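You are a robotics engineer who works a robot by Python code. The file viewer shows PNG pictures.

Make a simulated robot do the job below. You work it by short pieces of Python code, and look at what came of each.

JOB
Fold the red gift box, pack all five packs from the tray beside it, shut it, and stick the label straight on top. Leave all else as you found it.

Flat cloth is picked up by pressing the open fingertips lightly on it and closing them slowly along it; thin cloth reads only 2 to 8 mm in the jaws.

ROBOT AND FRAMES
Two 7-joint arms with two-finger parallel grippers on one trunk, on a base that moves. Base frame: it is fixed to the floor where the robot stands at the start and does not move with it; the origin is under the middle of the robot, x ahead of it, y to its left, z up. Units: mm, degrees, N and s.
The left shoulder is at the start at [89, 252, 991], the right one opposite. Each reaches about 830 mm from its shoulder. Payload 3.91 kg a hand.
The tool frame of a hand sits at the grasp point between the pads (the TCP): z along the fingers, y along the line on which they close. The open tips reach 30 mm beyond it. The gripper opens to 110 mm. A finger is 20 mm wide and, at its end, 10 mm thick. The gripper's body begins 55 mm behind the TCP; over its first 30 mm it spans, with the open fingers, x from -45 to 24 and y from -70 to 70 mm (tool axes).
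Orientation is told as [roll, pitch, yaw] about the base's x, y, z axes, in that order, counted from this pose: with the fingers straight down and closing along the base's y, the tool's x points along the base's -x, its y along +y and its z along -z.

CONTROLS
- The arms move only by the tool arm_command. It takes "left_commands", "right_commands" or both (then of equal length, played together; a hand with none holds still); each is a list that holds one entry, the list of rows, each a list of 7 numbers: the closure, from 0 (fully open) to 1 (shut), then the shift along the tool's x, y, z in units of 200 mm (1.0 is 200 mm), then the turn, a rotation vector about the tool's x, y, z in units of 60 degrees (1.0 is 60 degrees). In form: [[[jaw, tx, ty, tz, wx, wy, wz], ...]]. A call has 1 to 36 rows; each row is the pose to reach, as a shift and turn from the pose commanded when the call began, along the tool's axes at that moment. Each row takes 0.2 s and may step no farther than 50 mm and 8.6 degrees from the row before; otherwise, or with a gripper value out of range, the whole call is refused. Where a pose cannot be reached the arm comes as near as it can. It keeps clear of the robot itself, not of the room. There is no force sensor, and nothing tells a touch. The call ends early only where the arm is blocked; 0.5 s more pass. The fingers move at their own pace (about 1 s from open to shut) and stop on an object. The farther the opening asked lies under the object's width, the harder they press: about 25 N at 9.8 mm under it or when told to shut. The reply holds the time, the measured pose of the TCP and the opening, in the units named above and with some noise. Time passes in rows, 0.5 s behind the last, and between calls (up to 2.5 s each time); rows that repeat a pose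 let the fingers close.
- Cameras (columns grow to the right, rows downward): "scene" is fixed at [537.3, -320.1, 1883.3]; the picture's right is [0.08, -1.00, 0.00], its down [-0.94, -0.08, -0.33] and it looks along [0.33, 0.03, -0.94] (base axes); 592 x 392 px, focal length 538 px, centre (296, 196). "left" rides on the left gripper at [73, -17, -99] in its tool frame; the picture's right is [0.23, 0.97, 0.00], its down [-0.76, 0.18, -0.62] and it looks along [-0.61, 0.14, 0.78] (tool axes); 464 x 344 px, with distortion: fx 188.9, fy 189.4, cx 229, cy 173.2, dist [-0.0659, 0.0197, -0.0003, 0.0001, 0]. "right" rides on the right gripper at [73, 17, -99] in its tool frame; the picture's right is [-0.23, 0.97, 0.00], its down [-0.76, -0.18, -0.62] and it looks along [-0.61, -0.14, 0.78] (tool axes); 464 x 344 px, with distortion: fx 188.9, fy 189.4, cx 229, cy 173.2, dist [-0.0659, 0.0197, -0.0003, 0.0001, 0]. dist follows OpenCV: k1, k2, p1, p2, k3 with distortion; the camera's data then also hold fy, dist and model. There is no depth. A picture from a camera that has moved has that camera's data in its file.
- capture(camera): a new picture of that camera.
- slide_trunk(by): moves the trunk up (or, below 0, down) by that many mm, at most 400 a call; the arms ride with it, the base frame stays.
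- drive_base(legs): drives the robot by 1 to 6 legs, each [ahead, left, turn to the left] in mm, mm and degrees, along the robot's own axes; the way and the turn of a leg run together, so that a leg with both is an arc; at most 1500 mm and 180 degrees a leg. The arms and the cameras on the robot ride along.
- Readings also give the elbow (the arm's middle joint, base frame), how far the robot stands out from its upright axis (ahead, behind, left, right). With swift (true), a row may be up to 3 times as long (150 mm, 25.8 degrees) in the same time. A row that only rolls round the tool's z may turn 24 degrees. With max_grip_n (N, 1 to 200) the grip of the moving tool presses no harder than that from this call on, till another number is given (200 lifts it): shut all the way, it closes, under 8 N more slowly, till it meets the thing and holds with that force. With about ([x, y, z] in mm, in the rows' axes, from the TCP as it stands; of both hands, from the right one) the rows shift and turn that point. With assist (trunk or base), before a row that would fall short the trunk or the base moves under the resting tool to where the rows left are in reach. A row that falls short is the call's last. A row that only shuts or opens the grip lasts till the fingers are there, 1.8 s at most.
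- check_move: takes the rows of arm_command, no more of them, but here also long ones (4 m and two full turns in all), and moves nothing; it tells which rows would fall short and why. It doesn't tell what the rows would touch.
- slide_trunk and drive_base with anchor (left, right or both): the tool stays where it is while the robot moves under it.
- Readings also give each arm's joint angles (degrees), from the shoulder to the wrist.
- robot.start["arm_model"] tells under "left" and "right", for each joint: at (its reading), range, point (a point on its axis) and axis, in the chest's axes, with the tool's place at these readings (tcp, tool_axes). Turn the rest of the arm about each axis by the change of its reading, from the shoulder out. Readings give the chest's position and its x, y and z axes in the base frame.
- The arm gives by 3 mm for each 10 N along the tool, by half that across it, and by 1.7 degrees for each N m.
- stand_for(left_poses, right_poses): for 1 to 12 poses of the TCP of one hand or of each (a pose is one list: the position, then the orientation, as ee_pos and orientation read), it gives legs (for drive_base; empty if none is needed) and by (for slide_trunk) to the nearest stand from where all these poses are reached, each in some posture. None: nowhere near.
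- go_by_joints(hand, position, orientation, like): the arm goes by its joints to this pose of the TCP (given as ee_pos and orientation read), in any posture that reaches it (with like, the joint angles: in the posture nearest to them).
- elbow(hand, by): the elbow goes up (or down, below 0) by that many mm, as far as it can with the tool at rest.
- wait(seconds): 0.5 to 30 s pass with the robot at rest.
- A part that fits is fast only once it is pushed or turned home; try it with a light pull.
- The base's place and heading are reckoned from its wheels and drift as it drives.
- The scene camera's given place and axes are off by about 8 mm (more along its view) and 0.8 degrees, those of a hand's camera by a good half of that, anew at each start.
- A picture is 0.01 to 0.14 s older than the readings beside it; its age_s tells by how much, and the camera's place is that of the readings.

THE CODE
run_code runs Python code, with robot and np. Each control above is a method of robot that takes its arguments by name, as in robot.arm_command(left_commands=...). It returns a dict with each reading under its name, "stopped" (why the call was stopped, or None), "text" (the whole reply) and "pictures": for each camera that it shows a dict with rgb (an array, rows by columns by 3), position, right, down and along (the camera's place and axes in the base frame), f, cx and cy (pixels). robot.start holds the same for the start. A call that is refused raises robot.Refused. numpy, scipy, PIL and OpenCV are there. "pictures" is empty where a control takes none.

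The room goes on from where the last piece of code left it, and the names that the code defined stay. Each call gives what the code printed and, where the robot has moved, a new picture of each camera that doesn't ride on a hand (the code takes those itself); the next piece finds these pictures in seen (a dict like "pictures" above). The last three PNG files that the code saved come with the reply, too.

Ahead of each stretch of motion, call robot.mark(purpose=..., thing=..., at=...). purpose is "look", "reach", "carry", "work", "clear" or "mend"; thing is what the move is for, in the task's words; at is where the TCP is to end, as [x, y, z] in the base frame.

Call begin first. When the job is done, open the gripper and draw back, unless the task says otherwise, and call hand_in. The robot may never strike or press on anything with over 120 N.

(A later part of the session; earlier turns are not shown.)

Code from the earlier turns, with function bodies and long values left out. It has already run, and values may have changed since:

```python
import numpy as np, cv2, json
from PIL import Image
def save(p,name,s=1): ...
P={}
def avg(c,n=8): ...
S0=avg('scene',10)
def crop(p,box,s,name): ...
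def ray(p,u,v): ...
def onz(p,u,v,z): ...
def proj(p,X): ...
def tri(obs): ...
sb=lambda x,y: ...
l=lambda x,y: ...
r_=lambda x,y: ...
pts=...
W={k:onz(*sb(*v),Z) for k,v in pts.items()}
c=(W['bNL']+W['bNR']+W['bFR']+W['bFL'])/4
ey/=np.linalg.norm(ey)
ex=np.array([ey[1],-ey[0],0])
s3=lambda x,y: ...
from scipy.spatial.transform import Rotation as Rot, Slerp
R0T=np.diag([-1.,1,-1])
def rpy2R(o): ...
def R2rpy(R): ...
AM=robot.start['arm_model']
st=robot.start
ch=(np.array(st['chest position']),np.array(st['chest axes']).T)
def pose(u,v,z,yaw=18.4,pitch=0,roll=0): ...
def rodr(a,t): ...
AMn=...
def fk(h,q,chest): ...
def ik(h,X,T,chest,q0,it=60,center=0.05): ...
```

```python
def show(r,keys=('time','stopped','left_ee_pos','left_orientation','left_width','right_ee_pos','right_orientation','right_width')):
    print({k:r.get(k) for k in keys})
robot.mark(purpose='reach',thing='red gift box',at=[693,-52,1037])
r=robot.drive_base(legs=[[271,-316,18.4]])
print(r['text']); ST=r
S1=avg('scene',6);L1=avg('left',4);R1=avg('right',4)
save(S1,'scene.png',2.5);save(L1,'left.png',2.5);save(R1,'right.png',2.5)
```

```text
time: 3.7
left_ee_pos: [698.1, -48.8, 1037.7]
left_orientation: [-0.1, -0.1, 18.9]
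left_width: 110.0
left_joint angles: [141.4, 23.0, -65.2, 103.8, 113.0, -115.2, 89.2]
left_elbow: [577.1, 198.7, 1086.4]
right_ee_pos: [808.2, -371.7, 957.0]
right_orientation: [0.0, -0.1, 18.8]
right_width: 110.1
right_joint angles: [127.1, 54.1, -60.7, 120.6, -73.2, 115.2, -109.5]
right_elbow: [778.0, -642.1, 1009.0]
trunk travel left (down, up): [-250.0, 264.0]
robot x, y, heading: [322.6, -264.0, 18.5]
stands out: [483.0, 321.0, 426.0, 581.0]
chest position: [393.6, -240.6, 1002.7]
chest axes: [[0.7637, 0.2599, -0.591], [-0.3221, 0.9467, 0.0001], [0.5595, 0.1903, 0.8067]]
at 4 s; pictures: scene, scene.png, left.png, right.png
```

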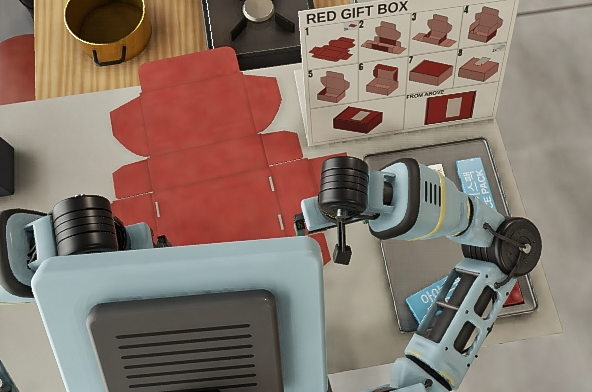

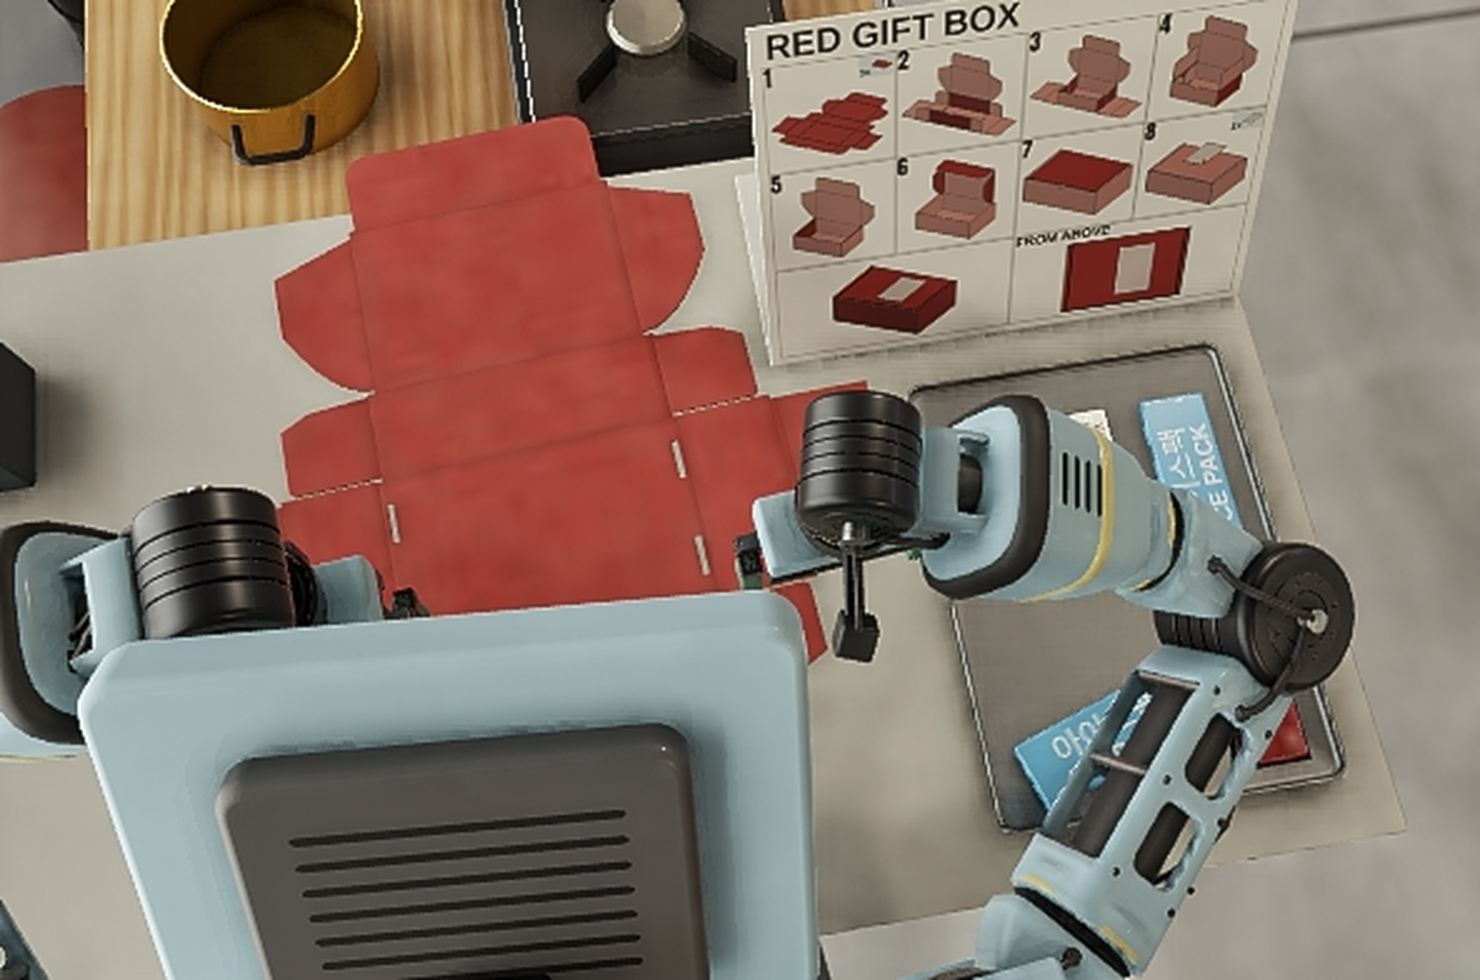

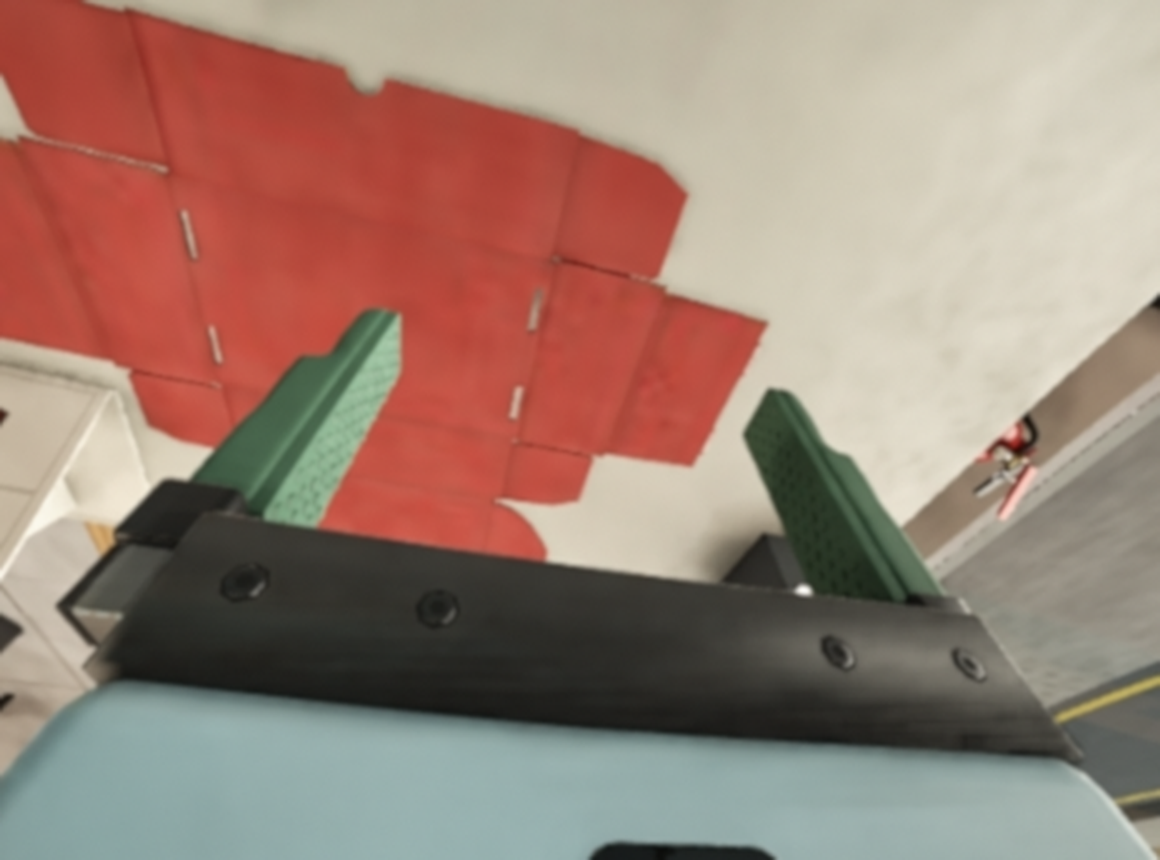

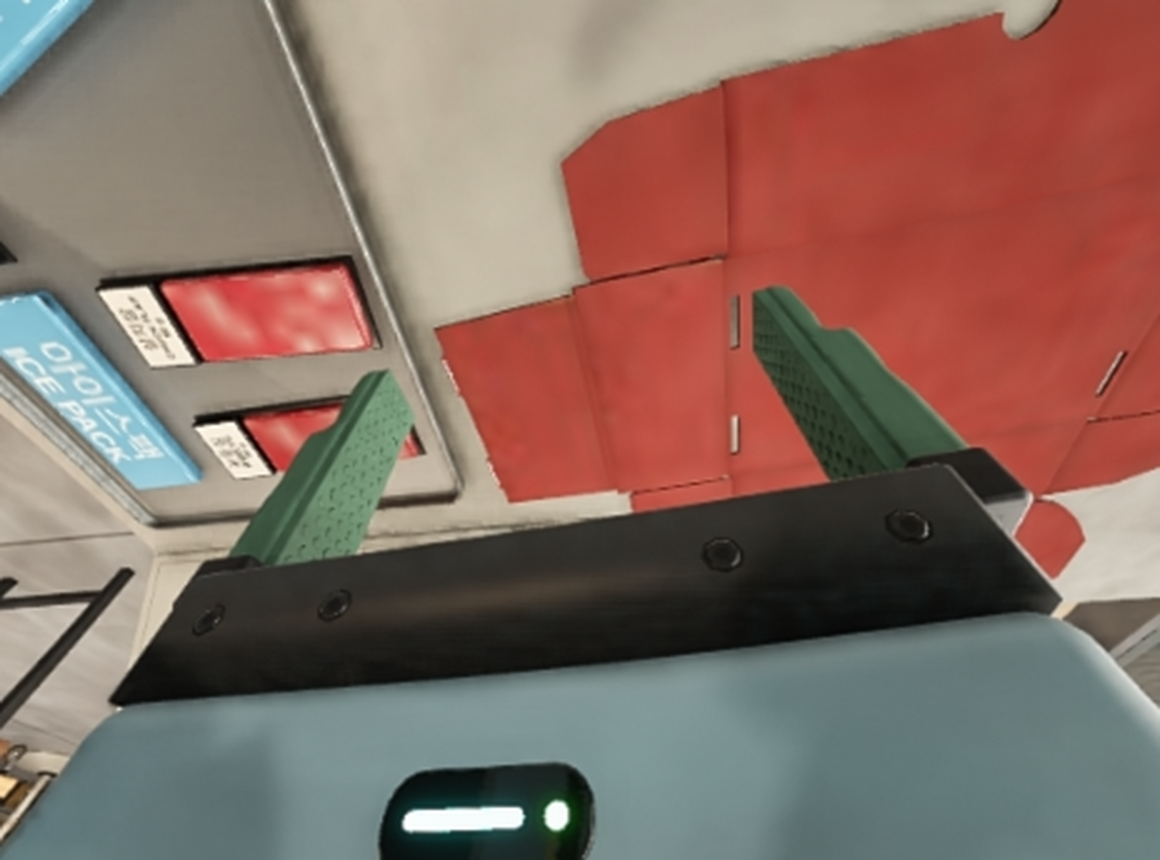

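```python
crop(L1,(0,0,320,240),5,'l.png');crop(R1,(160,0,464,240),5,'r.png')
```

```text
at 4 s; pictures: l.png, r.png
```

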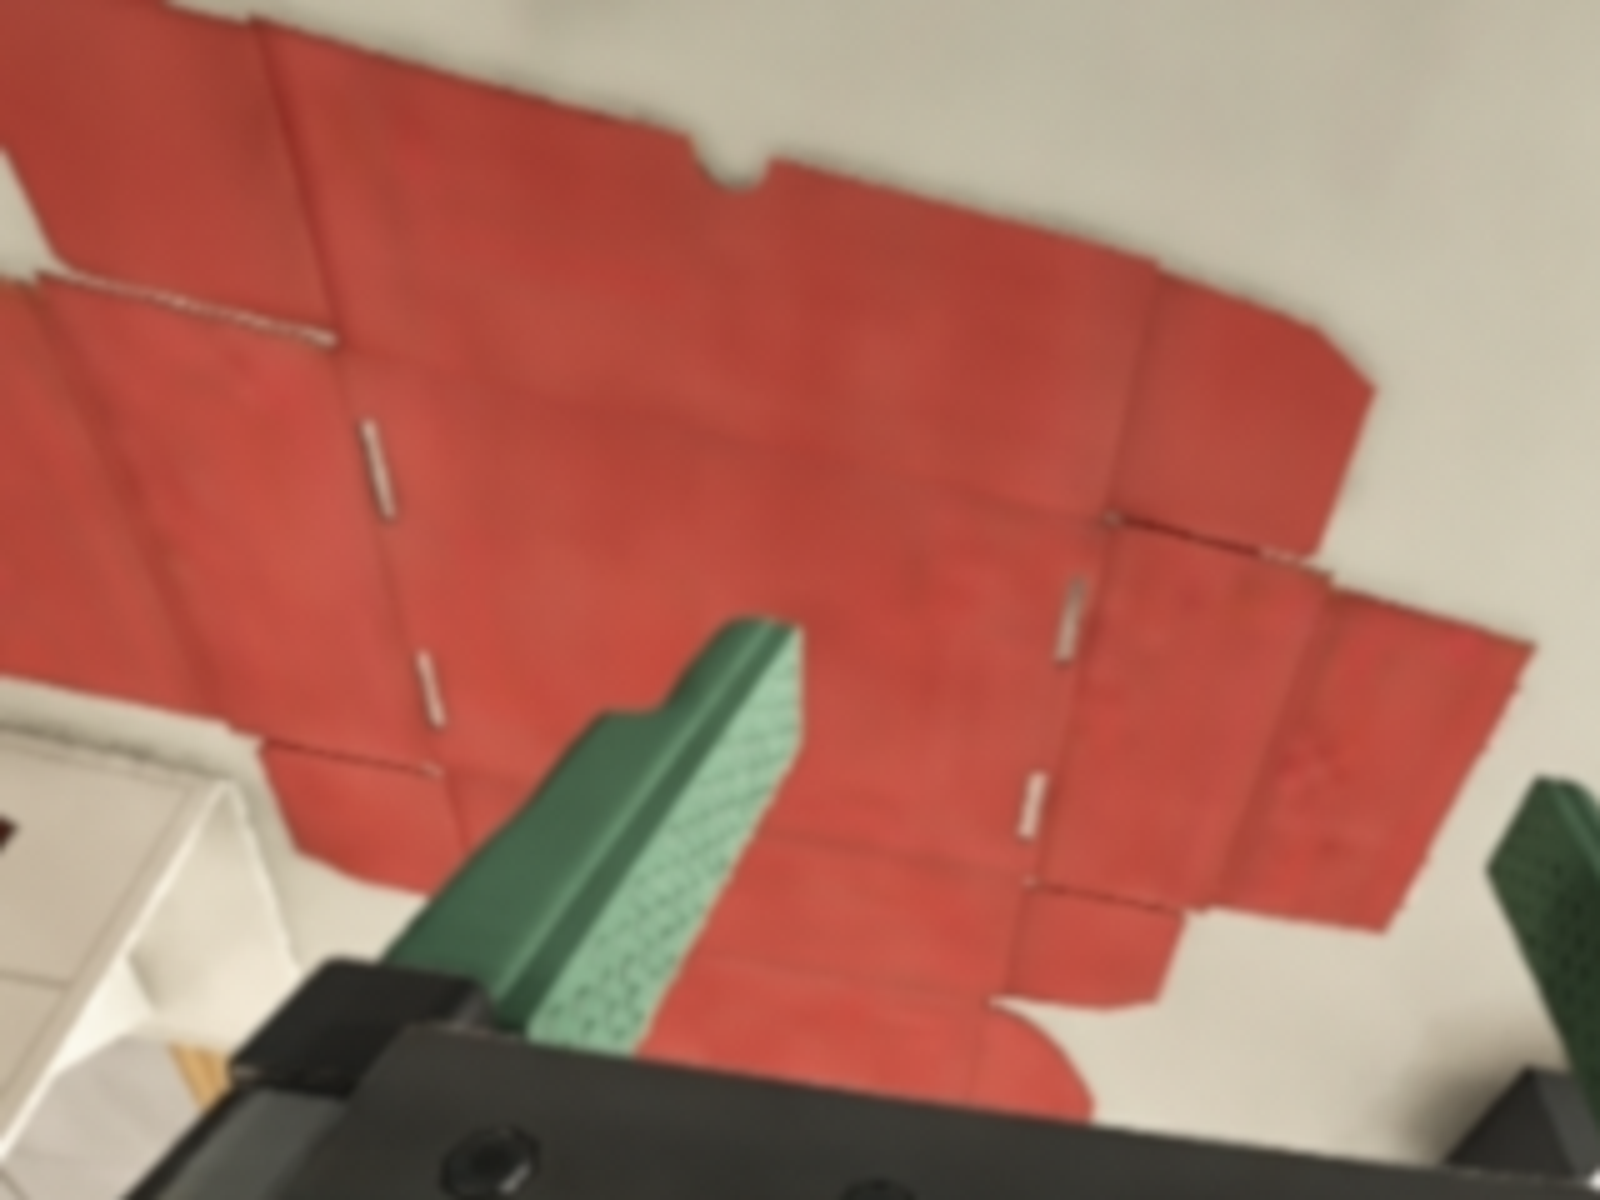

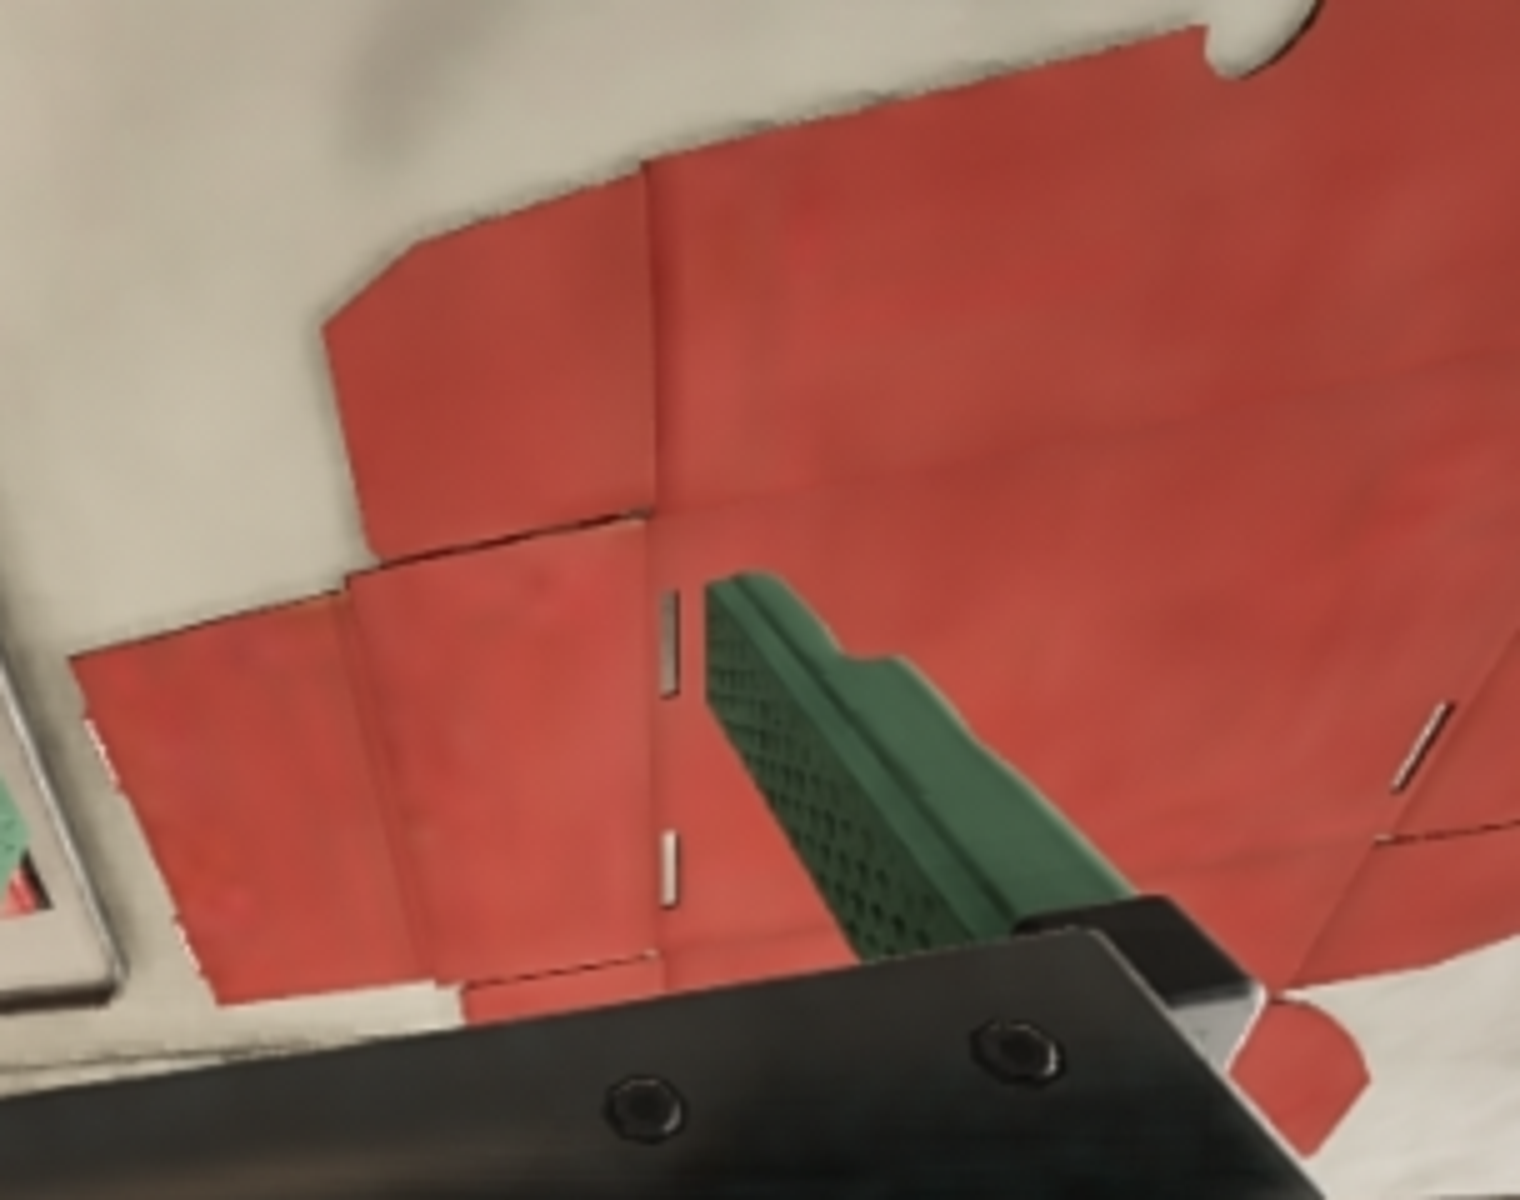

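```python
from scipy.optimize import least_squares
lo_={'fwR':(250,14),'fwL':(1157,262),'notch':(738,190),'bNR':(336,342),'bNL':(1108,518),'bFL':(1027,882),'bFR':(440,772),'slotRN0':(367,420),'slotRN1':(389,518),'slotRF0':(423,653),'slotRF1':(438,726),
'slotLN0':(1079,577),'slotLN1':(1063,659),'slotLF0':(1038,774),'slotLF1':(1026,836),'earNL_b':(1377,388),'earNL_c':(1318,327),'swL_N':(1333,572),'iwL_N':(1537,646),'iwL_F':(1385,934),'swL_F':(1205,911),'earFL_b':(1158,1001),'earFR_b':(297,852),'swR_N':(35,271),'swR_F':(228,727),'wingL_b':(1094,1105)}
ro_={'fwR':(641,162),'notch':(1243,78),'earNR_b':(322,326),'earNR_c':(415,243),'bNR':(648,515),'swR_N':(345,577),'iwR_N':(68,658),'iwR_F':(218,1006),'swR_F':(437,985),'bFR':(657,956),'bFL':(1376,841),'slotRN0':(670,591),'slotRN1':(670,696),'slotRF0':(670,831),'slotRF1':(670,906),'slotLF0':(1447,703),'slotLF1':(1397,793),'wingL_b':(1371,1080),'wingL_a':(1310,1158)}
obs=[('s',k,60+v[0]/4.5-.5,30+v[1]/4.5-.5) for k,v in pts.items()]+[('l',k,v[0]/5-.5,v[1]/5-.5) for k,v in lo_.items()]+[('r',k,160+v[0]/5-.5,v[1]/5-.5) for k,v in ro_.items()]
def tool(r,h): return np.array(r[h+'_ee_pos']),rpy2R(r[h+'_orientation'])
for h,p in(('left',L1),('right',R1)):
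    X,T=tool(ST,h)
    tp=np.array([[10,-55,30],[-10,-55,30],[10,55,30],[-10,55,30]])
    print(h,(proj(p,X+tp@T.T)+.5)*2.5)
def corr(p,d):
    # d: shift (3) and turn (3, deg) in the camera's own axes
    C=np.array([p['right'],p['down'],p['along']]).T
    U,_,V=np.linalg.svd(C);C=U@V
    q=dict(p);q['position']=np.array(p['position'])+C@d[:3];C=C@Rot.from_rotvec(np.radians(d[3:6])).as_matrix()
    q['right'],q['down'],q['along']=C.T;return q
names=sorted({o[1] for o in obs if o[0]!='s'})
basep=[n for n in names if n.startswith('slot') or n in('bNL','bNR','bFL','bFR')]
def res(x):
    cams={'s':corr(S0,x[0:6]),'l':corr(L1,x[6:12]),'r':corr(R1,x[12:18])};z0=x[18];Pn=dict(zip(names,x[19:].reshape(-1,3)))
    e=[]
    for cn,k,u,v in obs:
        if k in Pn: e+=list((proj(cams[cn],Pn[k])[0]-(u,v))/.4)
    e+=list(x[0:3]/10)+list(x[3:6]/.7)+list(x[6:9]/3)+list(x[9:12]/.35)+list(x[12:15]/3)+list(x[15:18]/.35)
    e+=[(Pn[k][2]-z0)/.3 for k in basep]
    return np.array(e)
x0=np.r_[np.zeros(18),790,np.array([W[k] for k in names]).ravel()]
so=least_squares(res,x0,loss='soft_l1');x=so.x
print(x[:18].reshape(3,6).round(2),x[18],np.sqrt(np.mean(so.fun**2)))
Pn=dict(zip(names,x[19:].reshape(-1,3)))
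c1=np.mean([Pn[k] for k in basep],0);e1=sum(Pn[k] for k in basep if 'L' in k)-sum(Pn[k] for k in basep if 'R' in k);e1[2]=0;e1/=np.linalg.norm(e1);e0=np.array([e1[1],-e1[0],0])
print(c1,np.degrees(np.arctan2(e0[1],e0[0])))
for k in names: print(k,np.array([(Pn[k]-c1)@e0,(Pn[k]-c1)@e1,Pn[k][2]-x[18]]),sum(o[1]==k for o in obs))
```

```text
left [[395.8 301. ]
 [395.6 360.8]
 [750.  375.2]
 [724.2 424. ]]
right [[392.8 371.9]
 [419.5 421.6]
 [752.2 294.7]
 [752.6 355.9]]
[[-2.6 -0.4 -5.3 -0.5  0.6  0.3]
 [-0.6 -2.5  0.9  0.2  0.2  0.3]
 [ 0.8  1.6 -0.7 -0.3 -0.1 -0.3]] 798.1839068697462 0.6155977908267584
[ 851.7 -140.1  798.2] 18.0583007489068
bFL [ 83.8 128.1  -0. ] 3
bFR [  84.5 -128.3    0. ] 3
bNL [-83.6 127.4  -0. ] 2
bNR [ -83.9 -128.1   -0.1] 3
earFL_b [146.1 205.6   1.2] 2
earFR_b [ 147.5 -206.    -0.6] 2
earNL_b [-147.6  204.6    3.4] 2
earNL_c [-159.2  180.9   -2.2] 2
earNR_b [-149.5 -203.8   16. ] 2
earNR_c [-160.9 -180.3   10.9] 2
fwL [-165.5  126.5   11.1] 2
fwR [-164.6 -127.4   -0.2] 3
iwL_F [ 77.  300.1   0.6] 2
iwL_N [-77.4 299.4   2.3] 2
iwR_F [  77.9 -300.6   -1.4] 2
iwR_N [ -75.6 -301.5   -5. ] 2
notch [-153.9    0.9   -1.1] 3
slotLF0 [ 26.7 123.7   0. ] 3
slotLF1 [ 61.1 124.    0.1] 3
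slotLN0 [-61.  123.6   0. ] 2
slotLN1 [-27.1 123.8  -0. ] 2
slotRF0 [  26.7 -123.4   -0.1] 3
slotRF1 [  61. -124.    0.] 3
slotRN0 [ -61.2 -123.1    0. ] 3
slotRN1 [ -27.  -123.8    0. ] 3
swL_F [ 85.  213.2  -1.9] 2
swL_N [-75.4 221.5 -29. ] 2
swR_F [  82.1 -213.4    0.7] 3
swR_N [ -83.9 -212.9   -0. ] 3
wingL_a [297.  191.9  -0.8] 2
wingL_b [238.  192.4  -0.1] 3
at 4 s; pictures: none, as the robot has not moved
```

```python
robot.mark(purpose='reach',thing='red gift box',at=[698,-49,1037])
r=robot.slide_trunk(by=130,anchor='both');print(r['text']);ST=r
```

```text
time: 6.3
left_ee_pos: [697.9, -48.8, 1037.2]
left_orientation: [-0.1, 0.0, 18.9]
left_width: 110.0
left_joint angles: [123.0, 27.2, -75.2, 111.9, 100.3, -104.1, 86.4]
left_elbow: [555.1, 218.1, 1145.0]
right_ee_pos: [808.6, -370.0, 956.5]
right_orientation: [0.0, -0.1, 18.8]
right_width: 110.1
right_joint angles: [107.7, 57.4, -71.2, 123.2, -89.7, 101.3, -115.1]
right_elbow: [746.4, -666.6, 1087.9]
trunk travel left (down, up): [-380.0, 134.0]
robot x, y, heading: [322.7, -264.1, 18.5]
stands out: [474.0, 298.0, 445.0, 588.0]
chest position: [371.5, -247.9, 1123.5]
chest axes: [[0.8312, 0.2829, -0.4785], [-0.3222, 0.9467, 0.0], [0.453, 0.1542, 0.8781]]
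at 6 s; pictures: scene
```

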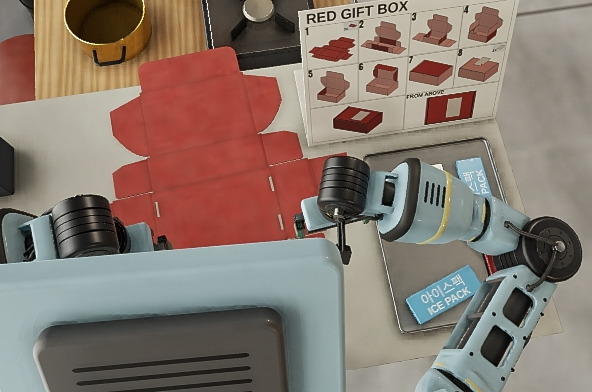

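```python
R2=avg('right',8)
a=Image.fromarray(R2['rgb']).crop((80,135,180,235)).resize((800,800),Image.BICUBIC);b=Image.fromarray(R2['rgb']).crop((290,100,390,200)).resize((800,800),Image.BICUBIC)
im=Image.new('RGB',(1600,800));im.paste(a,(0,0));im.paste(b,(800,0));im.save('f.png')
```

```text
at 6 s; pictures: f.png
```

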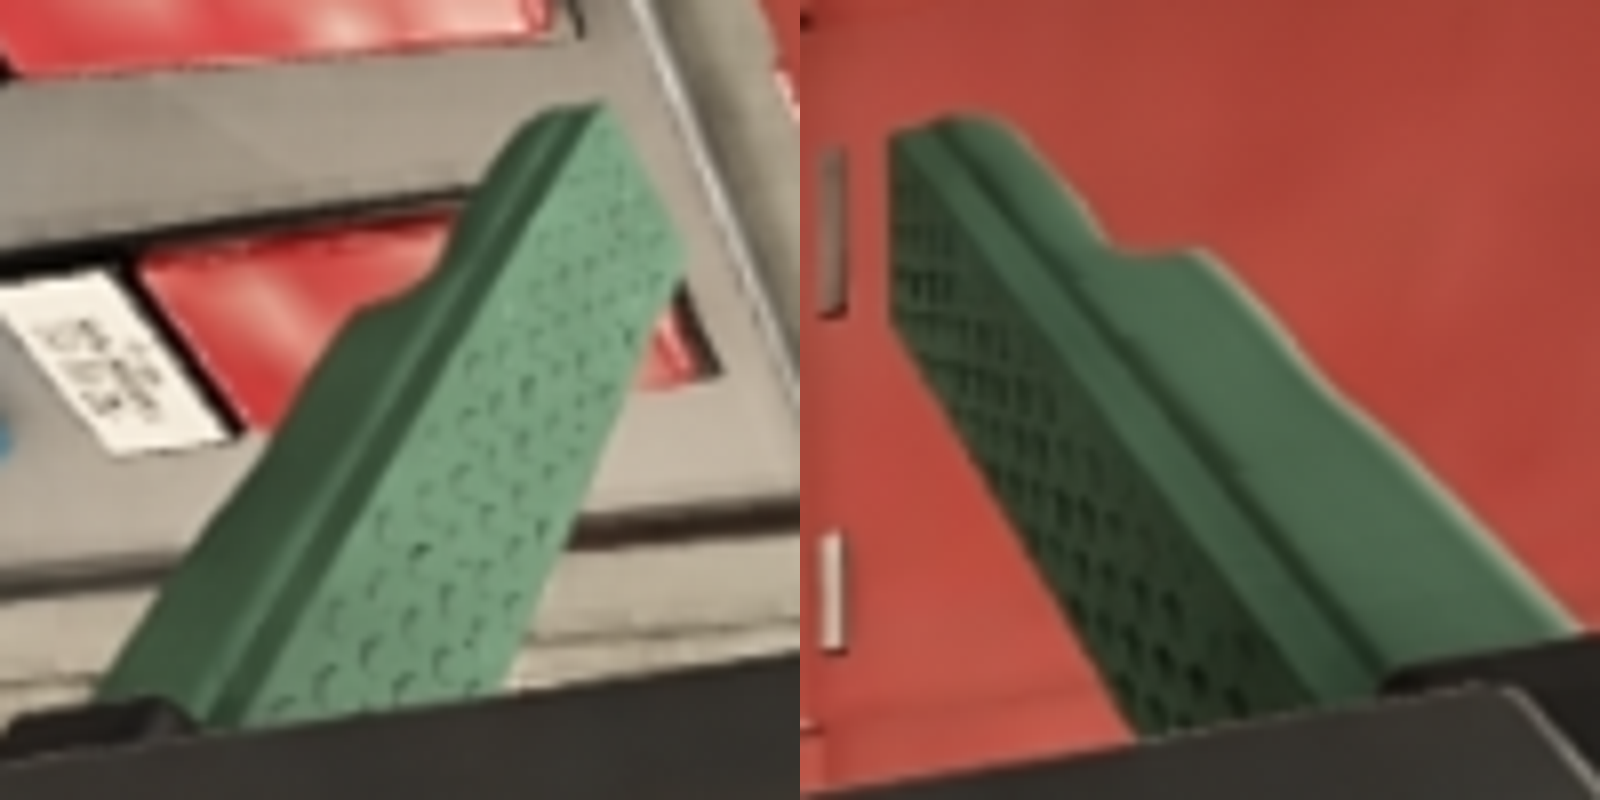

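```python
HN=('left','right')
CMD={h:[*tool(ST,h),0.0] for h in HN}   # commanded pose: position, axes, jaw
def Rz(a): return Rot.from_euler('z',a,degrees=True).as_matrix()
def Rx(a): return Rot.from_euler('x',a,degrees=True).as_matrix()
def Ry(a): return Rot.from_euler('y',a,degrees=True).as_matrix()
BF={'o':c1.copy(),'R':Rz(18.06)}
def Bp(u,v=None,w=None):
    p=np.array(u if v is None else (u,v,w),float); return BF['o']+BF['R']@p
def toB(X): return (np.array(X,float)-BF['o'])@BF['R']
def O(yaw=0,ru=0,rv=0): return BF['R']@Ry(rv)@Rx(ru)@Rz(yaw)@R0T
def J(w): return float(np.clip(1-w/110,0,1))
def KP(p,T,width,at=(0,0,30)):
    # key pose: tool point 'at' is put on box point p
    return [Bp(p)-T@np.array(at,float),T,J(width)]
def dense(keys,n=24):
    out=[keys[0]]
    for a,b in zip(keys[:-1],keys[1:]):
        rv=Rot.from_matrix(a[1].T@b[1]).as_rotvec()
        for t in np.linspace(0,1,n+1)[1:]: out.append([a[0]+(b[0]-a[0])*t,a[1]@Rot.from_rotvec(rv*t).as_matrix(),a[2]+(b[2]-a[2])*t])
    return out
def path(h,keys,mm=35,deg=7.5,n=None,ease=True,start=None):
    d=dense([start or CMD[h]]+list(keys))
    s=np.r_[0,np.cumsum([max(np.linalg.norm(a[0]-b[0])/mm,np.degrees(Rot.from_matrix(a[1].T@b[1]).magnitude())/deg,abs(a[2]-b[2])/.22,1e-6) for a,b in zip(d[:-1],d[1:])])]
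    N=max(1,int(np.ceil(s[-1]+(1 if ease and s[-1]>1.5 else 0)))) if n is None else n
    w=np.ones(N)
    if ease and N>2: w[0]=w[-1]=.5
    out=[]
    for t in np.cumsum(w)/w.sum()*s[-1]:
        i=min(max(np.searchsorted(s,t),1),len(s)-1);f=(t-s[i-1])/(s[i]-s[i-1]);out.append(dense([d[i-1],d[i]],1)[1] if f>.9999 else [d[i-1][0]*(1-f)+d[i][0]*f,d[i-1][1]@Rot.from_rotvec(Rot.from_matrix(d[i-1][1].T@d[i][1]).as_rotvec()*f).as_matrix(),d[i-1][2]*(1-f)+d[i][2]*f])
    return out
def rows(h,ps):
    X,T,_=CMD[h]
    return [[[float(np.clip(p[2],0,1)),*map(float,T.T@(p[0]-X)/200),*map(float,np.degrees(Rot.from_matrix(T.T@p[1]).as_rotvec())/60)] for p in ps]]
def pad(L,Rr):
    n=max(len(L or []),len(Rr or []));o={}
    for h,p in zip(HN,(L,Rr)):
        if p: o[h]=list(p)+[p[-1]]*(n-len(p))
    return o
def chk(L=None,R=None):
    o=pad(L,R);r=robot.check_move(**{h+'_commands':rows(h,p) for h,p in o.items()});print('CHECK',r['text'][:600]);return r
def rep(r):
    for h in HN:
        X,T=tool(r,h);print(h,'tipB',toB(X+T[:,2]*30),'dev',(X-CMD[h][0])@BF['R'],'ang',(np.degrees(Rot.from_matrix(T@CMD[h][1].T).as_rotvec())@BF['R']),'w',r[h+'_width'],'q',np.round(r[h+'_joint angles']))
def go(L=None,R=None,**kw):
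    global ST
    o=pad(L,R);n=len(next(iter(o.values())))
    for i in range(0,n,36):
        r=robot.arm_command(**{h+'_commands':rows(h,p[i:i+36]) for h,p in o.items()},**kw);ST=r
        for h,p in o.items(): CMD[h]=list(p[i:i+36][-1])
        extra=[t for t in r['text'].split('\n') if not t.startswith(('time','left_','right_','trunk tr','robot x','stands','chest'))]
        if r['stopped'] or extra: print('STOPPED',r['stopped'],extra)
        if r['stopped']: break
    print('t',r['time'],'rows',n);rep(r);return r
def both(kl,kr,**kw):
    n=max(len(path('left',kl,**kw)),len(path('right',kr,**kw)));return path('left',kl,n=n,**kw),path('right',kr,n=n,**kw)
def mark(purpose,thing,k): robot.mark(purpose=purpose,thing=thing,at=[round(float(a),1) for a in k[0]])
kl=[KP((40,50,70),O(0),100)]; kr=[KP((-125,-130,90),O(-90),110)]
L,R=both(kl,kr);print(len(L));chk(L,R)
```

```text
14
CHECK every row is in reach
at 6 s; pictures: scene
```

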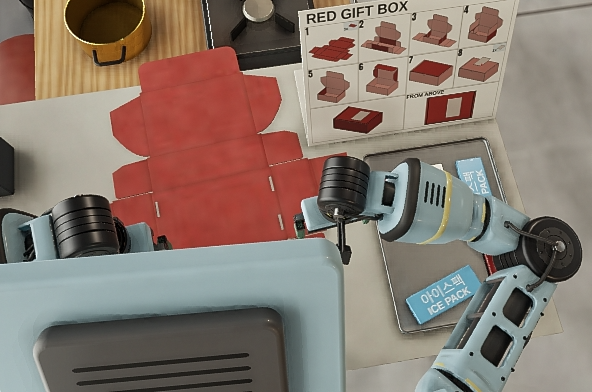

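```python
kl=[KP((40,50,70),O(0),100)]; kr=[KP((-160,-90,70),O(-90),110)]
L,R=both(kl,kr)
mark('reach','red gift box',kl[-1]);go(L,R)
def snap(s=2.5,n=4,sv=True):
    global PL,PR,PS
    PL=avg('left',n);PR=avg('right',n);PS=avg('scene',n)
    for h,p in(('left',PL),('right',PR)): p['tool']=tool(ST,h);p['width']=ST[h+'_width']
    if sv: save(PL,'left.png',s);save(PR,'right.png',s)
snap(3.3);L3,R3,S3=PL,PR,PS
```

```text
STOPPED None ["left joints allow a turn about the tool's z of: [230.0, -110.0]", "right joints allow a turn about the tool's z of: [170.0, -170.0]"]
t 9.7 rows 14
left tipB [39.6 51.8 69.6] dev [-0.2  1.7 -0.4] ang [ 0.1  0.4 -0.1] w 100.1 q [116.   5. -90.  65.  87. -89.  59.]
right tipB [-161.5  -90.    72. ] dev [-1.5  0.1  2. ] ang [-0.2  0.1  0.2] w 110.1 q [101.  40. -76. 129. -99. 100.  -2.]
at 10 s; pictures: scene, left.png, right.png
```

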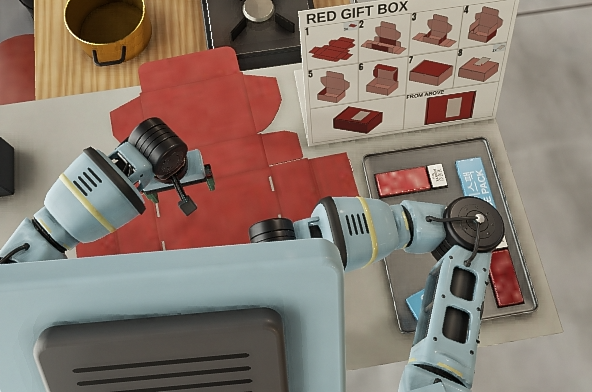

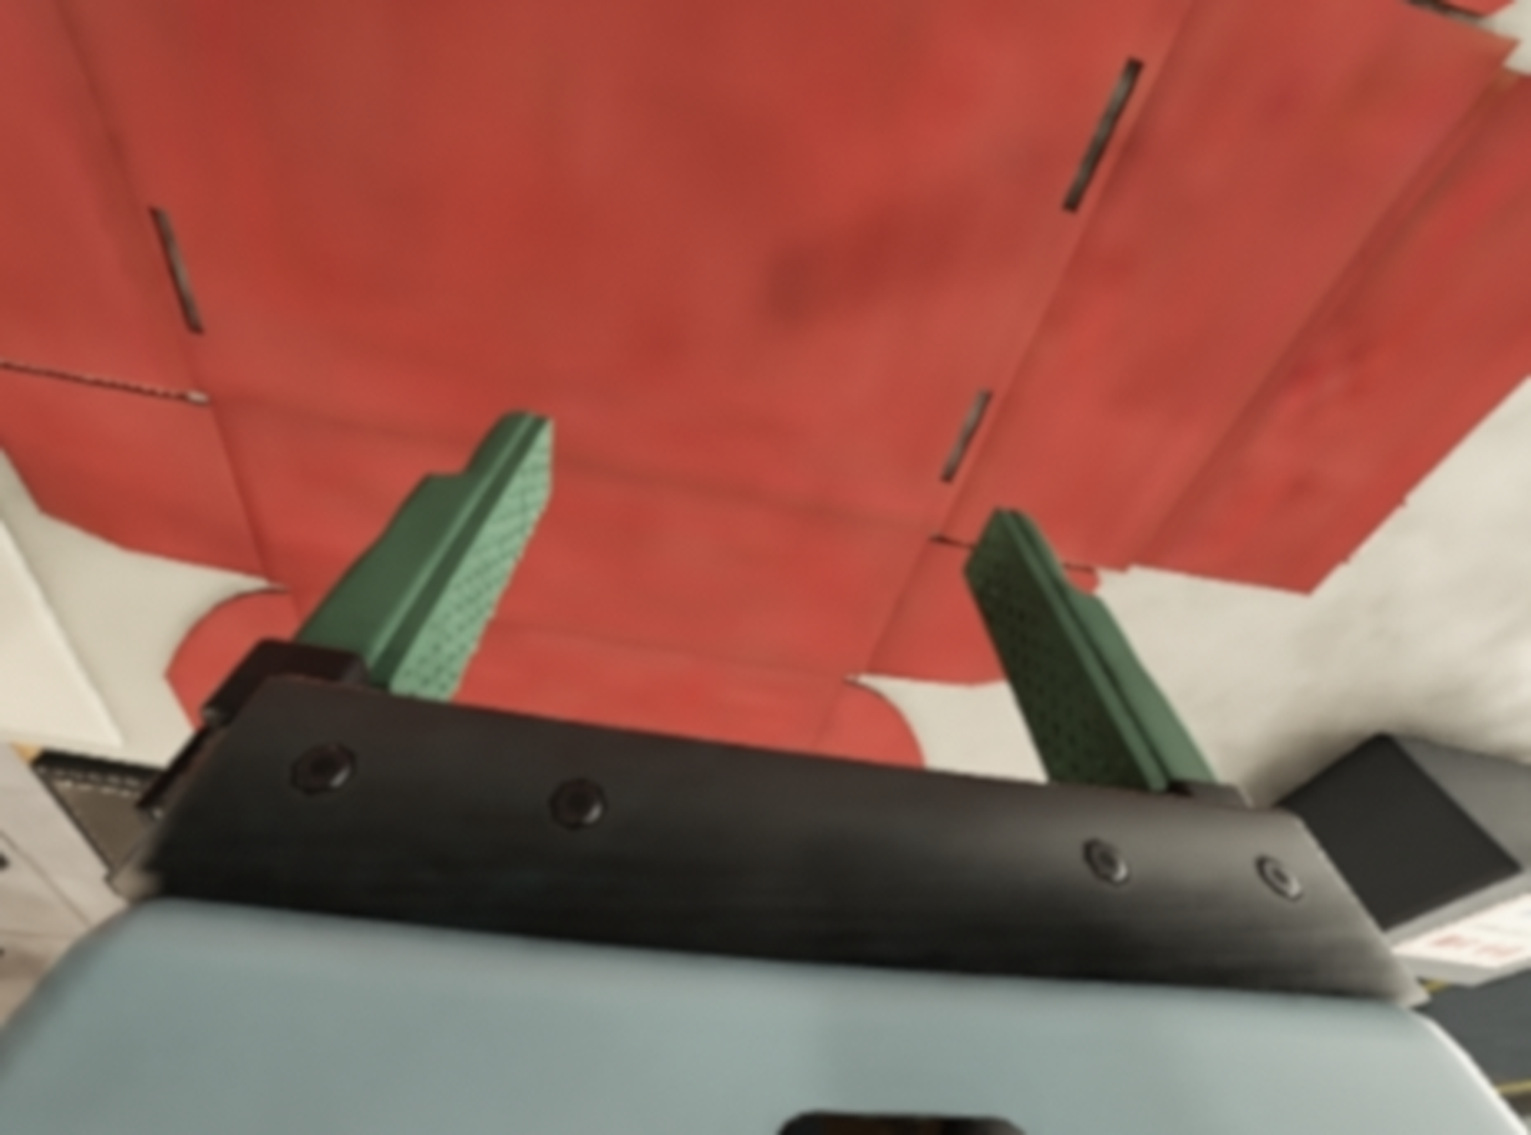

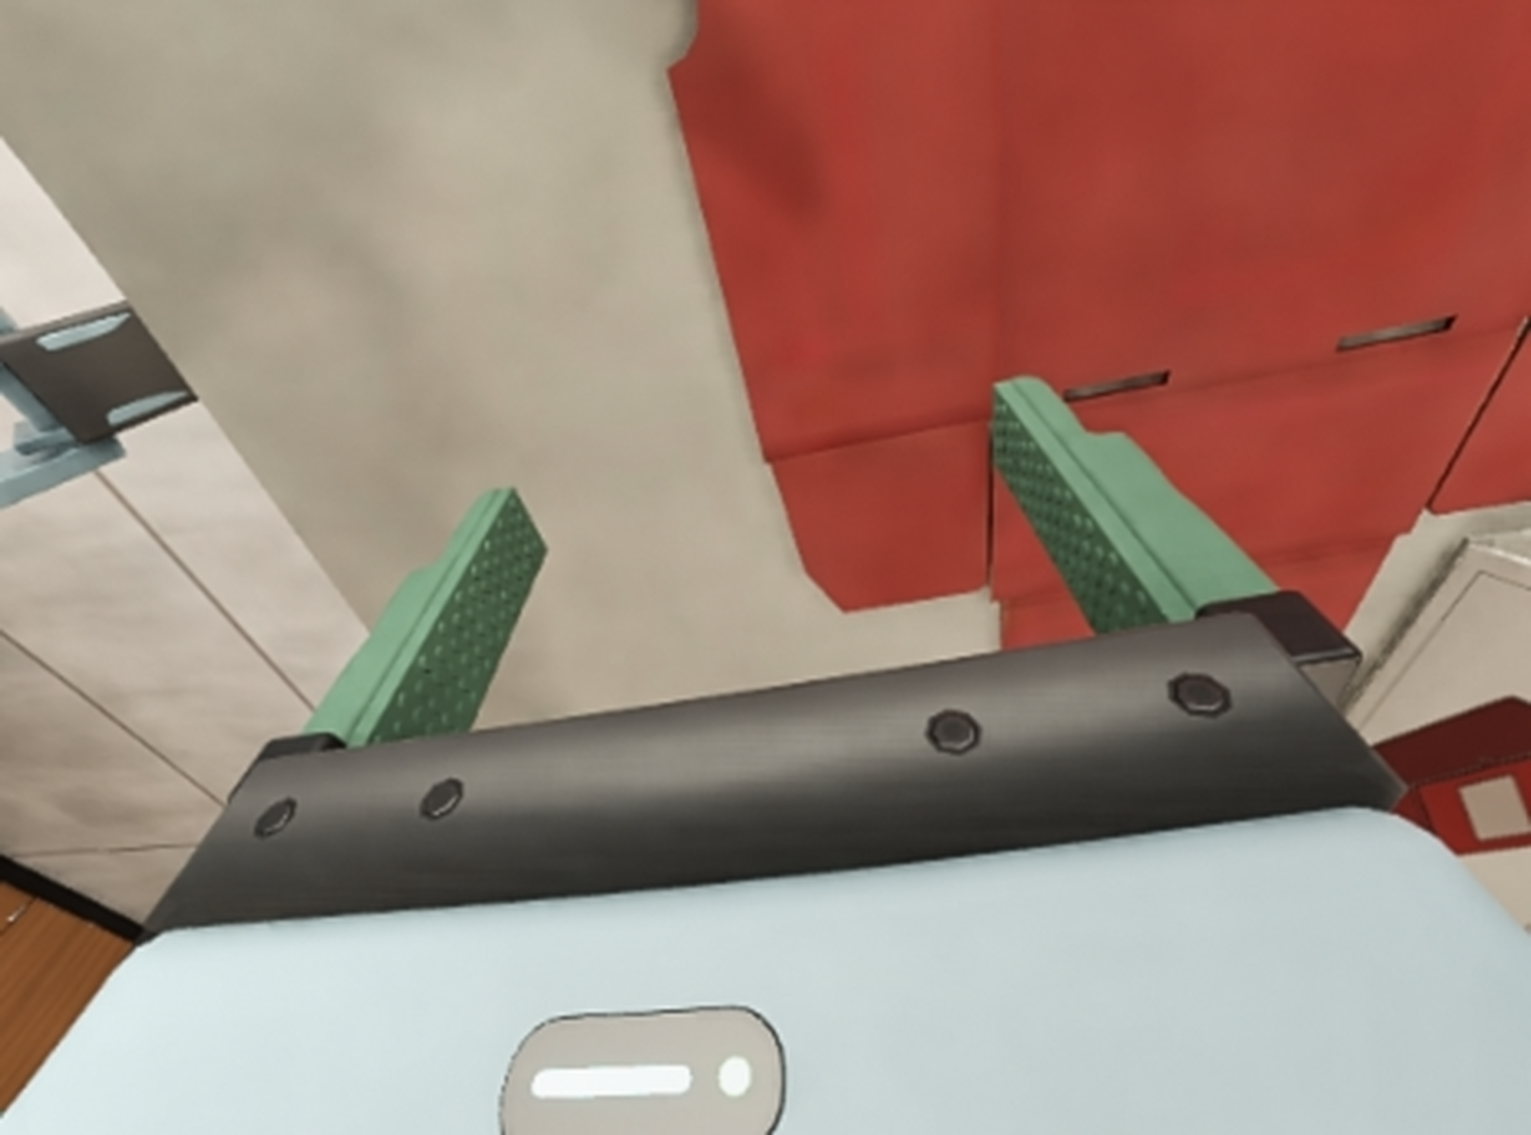

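```python
r=robot.capture(camera='left');print(r.keys(),r['text'])
print([robot.capture(camera='left')['pictures']['left']['position'] for i in range(4)])
lo3={'slotRF0':(158,209),'slotRF1':(198,332),'bFR':(210,400),'slotLN0':(1136,60),'slotLN1':(1071,210),'slotLF0':(986,392),'slotLF1':(946,481),'bFL':(932,538),'swL_N':(1520,40),'iwL_F':(1309,596),'swL_F':(1128,574),'earFR_b':(37,512),'wingR_b':(165,674)}
ro3={'fwR':(765,463),'earNR_c':(808,574),'earNR_b':(845,612),'bNR':(991,420),'slotRN1':(1169,377),'slotRF0':(1339,345),'slotRF1':(1453,323),'bFR':(1527,316),'swR_N':(992,601),'swR_F':(1413,533)}
obs=[('S0',k,60+v[0]/4.5-.5,30+v[1]/4.5-.5) for k,v in pts.items()]+[('L1',k,v[0]/5-.5,v[1]/5-.5) for k,v in lo_.items() if k!='swL_N' or 1]+[('R1',k,160+v[0]/5-.5,v[1]/5-.5) for k,v in ro_.items()]
obs+=[('L3',k,v[0]/3.3-.5,v[1]/3.3-.5) for k,v in lo3.items()]+[('R3',k,v[0]/3.3-.5,v[1]/3.3-.5) for k,v in ro3.items()]
names=sorted({o[1] for o in obs if o[0]!='S0'})
basep=[n for n in names if n.startswith('slot') or n in('bNL','bNR','bFL','bFR')]
TC={'left':dict(position=np.array([73,-17,-99.]),right=None),'right':{}}
def toolcam(p):
    X,T=p['tool'];q=dict(p);q['position']=T.T@(p['position']-X)
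    for k in('right','down','along'): q[k]=T.T@p[k]
    return q
TL,TR=toolcam(L3),toolcam(R3);print(TL['position'],TR['position'])
fing=[('l',(10,-50,30),(551,419)),('l',(-10,-50,30),(552,490)),('l',(10,50,30),(997,509)),('l',(-10,50,30),(964,571)),
      ('r',(10,-55,30),(512,487)),('r',(-10,-55,30),(548,548)),('r',(10,55,30),(994,386)),('r',(-10,55,30),(994,465))]
def res(x):
    cams={'S0':corr(S0,x[0:6]),'L1':corr(L1,x[6:12]),'R1':corr(R1,x[12:18]),'L3':corr(L3,x[6:12]),'R3':corr(R3,x[12:18])};z0=x[18];Pn=dict(zip(names,x[19:].reshape(-1,3)))
    e=[]
    for cn,k,u,v in obs:
        if k in Pn: e+=list((proj(cams[cn],Pn[k])[0]-(u,v))/.5)
    e+=list(x[0:3]/10)+list(x[3:6]/.7)+list(x[6:9]/3.5)+list(x[9:12]/.4)+list(x[12:15]/3.5)+list(x[15:18]/.4)
    e+=[(Pn[k][2]-z0)/.3 for k in basep]
    tc={'l':corr(TL,x[6:12]),'r':corr(TR,x[12:18])}
    for cn,X,uv in fing: e+=list((proj(tc[cn],X)[0]-(np.array(uv)/3.3-.5))/.5)
    return np.array(e)
x0=np.r_[np.zeros(18),798,np.array([W[k]+[-12,-12,13] for k in names]).ravel()]
so=least_squares(res,x0,loss='soft_l1');x=so.x
with np.printoptions(precision=2): print(x[:18].reshape(3,6),x[18],np.sqrt(np.mean(so.fun**2)),so.fun[-16:]*.5)
Pn=dict(zip(names,x[19:].reshape(-1,3)))
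c1=np.mean([Pn[k] for k in basep],0);e1=sum(Pn[k] for k in basep if 'L' in k)-sum(Pn[k] for k in basep if 'R' in k);e1[2]=0;e1/=np.linalg.norm(e1);e0=np.array([e1[1],-e1[0],0])
print(c1,np.degrees(np.arctan2(e0[1],e0[0])))
for k in names: print(k,np.array([(Pn[k]-c1)@e0,(Pn[k]-c1)@e1,Pn[k][2]-x[18]]),sum(o[1]==k for o in obs))
CAL={'scene':x[0:6].copy(),'left':x[6:12].copy(),'right':x[12:18].copy()}
```

```text
dict_keys(['stopped', 'text', 'taken', 'pictures']) taken
[array([ 809.5, -116.7,  996.7]), array([ 809.5, -116.7,  996.7]), array([ 809.5, -116.7,  996.7]), array([ 809.5, -116.7,  996.7])]
[ 73.3 -16.3 -98.4] [ 71.9  17.8 -96.4]
[[-7.21  7.32 11.61 -0.2   0.86  0.23]
 [-5.87 -5.15  5.61  0.2   0.25  0.32]
 [ 1.03  0.91  2.6  -0.24 -0.   -0.16]] 798.8985105720177 0.8784612320461165 [ 1.18 -0.55  0.01  2.33 -0.21 -0.48 -1.11  0.76 -0.84 -0.78 -0.78  1.04 -0.23 -0.85 -0.28  0.26]
[ 851.1 -142.2  798.9] 18.073643561636107
bFL [ 83.4 126.3   0. ] 4
bFR [  82.9 -125.2   -0.2] 5
bNL [-82.4 125.   -0. ] 2
bNR [ -83.  -126.    -0.1] 4
earFL_b [143.4 201.6   1.4] 2
earFR_b [ 144.7 -203.2   -0.3] 3
earNL_b [-143.5  203.5   -7.8] 2
earNL_c [-155.9  178.2   -6.6] 2
earNR_b [-145.3 -202.1    0.4] 3
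earNR_c [-157.6 -177.7    0.9] 3
fwL [-162.8  123.7   12.2] 2
fwR [-162.3 -125.5   -0.6] 4
iwL_F [ 74.6 293.7   2.5] 3
iwL_N [-76.1 293.9   1.6] 2
iwR_F [  77.2 -296.8   -2.4] 2
iwR_N [ -75.  -297.    -4.4] 2
notch [-151.5    0.6   -0.5] 3
slotLF0 [ 26.5 121.7   0.1] 4
slotLF1 [ 60.  122.    0.1] 4
slotLN0 [-60.5 121.4   0.1] 3
slotLN1 [-27.1 122.    0.1] 3
slotRF0 [  26.6 -121.8    0. ] 5
slotRF1 [  60.4 -121.9   -0.1] 5
slotRN0 [ -60.2 -121.5    0. ] 3
slotRN1 [ -26.6 -122.    -0. ] 4
swL_F [ 80.4 207.7   4. ] 3
swL_N [-83.5 208.5   1.4] 3
swR_F [  82.2 -210.2    0.2] 4
swR_N [ -82.7 -210.1   -0.9] 4
wingL_a [292.  188.    0.3] 2
wingL_b [233.7 188.5   0.7] 3
wingR_b [ 234.6 -190.2   -2.1] 2
at 10 s; pictures: none, as the robot has not moved
```

```python
MOUNT={}
for h in HN:
    s=1 if h=='left' else -1
    X,T=tool(robot.start,h);p=P[h]
    C=np.array([[0.228*s,0.9737,0],[-0.761,0.178*s,-0.6237],[-0.6072,0.1422*s,0.7817]]).T
    U,_,V=np.linalg.svd(C);MOUNT[h]=(np.array([73.3,-17.2*s,-99.2]),U@V)
    print(T.T@(p['position']-X))
def toolnow(h,p=None):
    p=p or robot.capture(camera=h)['pictures'][h]
    C=np.array([p['right'],p['down'],p['along']]).T;U,_,V=np.linalg.svd(C);T=U@V@MOUNT[h][1].T
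    return p['position']-T@MOUNT[h][0],T
def rep(r):
    for h in HN:
        X,T=toolnow(h);X2,_=tool(r,h)
        print(h,'tipB',toB(X+T[:,2]*30),'dev',(X-CMD[h][0])@BF['R'],'(reply',(X2-CMD[h][0])@BF['R'],') ang',(np.degrees(Rot.from_matrix(T@CMD[h][1].T).as_rotvec())@BF['R']),'w',r[h+'_width'],'q',np.round(r[h+'_joint angles']).astype(int))
def go(L=None,R=None,**kw):
    global ST
    o=pad(L,R);n=len(next(iter(o.values())))
    for i in range(0,n,36):
        r=robot.arm_command(**{h+'_commands':rows(h,p[i:i+36]) for h,p in o.items()},**kw);ST=r
        for h,p in o.items(): CMD[h]=list(p[i:i+36][-1])
        extra=[t for t in r['text'].split('\n') if not t.startswith(('time','left_','right_','trunk tr','robot x','stands','chest')) and 'joints allow' not in t]
        if r['stopped'] or extra: print('STOPPED',r['stopped'],extra)
        if r['stopped']: break
    print('t',r['time'],'rows',n);rep(r);return r
BF={'o':c1.copy(),'R':Rz(18.07)}
rep(ST)
```

```text
[ 74.5 -18.7 -99.7]
[ 73.7  17.8 -96.4]
left tipB [41.1 54.5 68.3] dev [-0.   2.7 -1. ] (reply [-0.2  1.7 -0.4] ) ang [ 0.1  0.3 -0.1] w 100.1 q [116   5 -90  65  87 -89  59]
right tipB [-159.5  -89.8   68.5] dev [-0.7 -1.5 -0.8] (reply [-1.5  0.1  2. ] ) ang [-0.2  0.1  0.4] w 110.1 q [101  40 -76 129 -99 100  -2]
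at 10 s; pictures: none, as the robot has not moved
```

```python
def chest(r): return (np.array(r['chest position']),np.array(r['chest axes']).T)
def rep(r):
    for h in HN:
        X,T=toolnow(h);X2,T2=tool(r,h);X3,T3,_,_=fk(h,r[h+'_joint angles'],chest(r))
        print(h,'tip',toB(X2+T2[:,2]*30),'dev',(X2-CMD[h][0])@BF['R'],'cam',(X-CMD[h][0])@BF['R'],'fk',(X3-CMD[h][0])@BF['R'],'ang',(np.degrees(Rot.from_matrix(T2@CMD[h][1].T).as_rotvec())@BF['R']),'w',r[h+'_width'],'q',np.round(r[h+'_joint angles']).astype(int))
rep(ST)
k=[KP((40,50,8),O(0),100)];k2=[KP((40,50,-6),O(0),100)]
L=path('left',k,ease=False);L+=path('left',k2,mm=6,start=k[-1],ease=False)
mark('reach','red gift box',k2[-1]);go(L);snap()
```

```text
left tip [40.8 53.5 68.9] dev [-0.2  1.7 -0.4] cam [-0.   2.7 -1. ] fk [ 0.8  1.4 -0.9] ang [ 0.1  0.4 -0.1] w 100.1 q [116   5 -90  65  87 -89  59]
right tip [-160.3  -88.3   71.3] dev [-1.5  0.1  2. ] cam [-0.7 -1.5 -0.8] fk [-0.5 -1.4 -0. ] ang [-0.2  0.1  0.2] w 110.1 q [101  40 -76 129 -99 100  -2]
t 11.0 rows 5
left tip [39.1 51.   4.3] dev [-0.8  1.  10.3] cam [-0.5  2.   9.7] fk [-0.3  1.5 10.4] ang [ 0.   0.1 -0.1] w 100.3 q [110   3 -93  62  84 -83  58]
right tip [-162.8  -89.7   71.5] dev [-4.  -1.3  2.2] cam [-2.3 -1.2  0.9] fk [-2.3 -0.7  2.6] ang [-0.3  0.  -0.2] w 110.1 q [102  40 -76 129 -99 100  -2]
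at 11 s; pictures: scene, left.png, right.png
```

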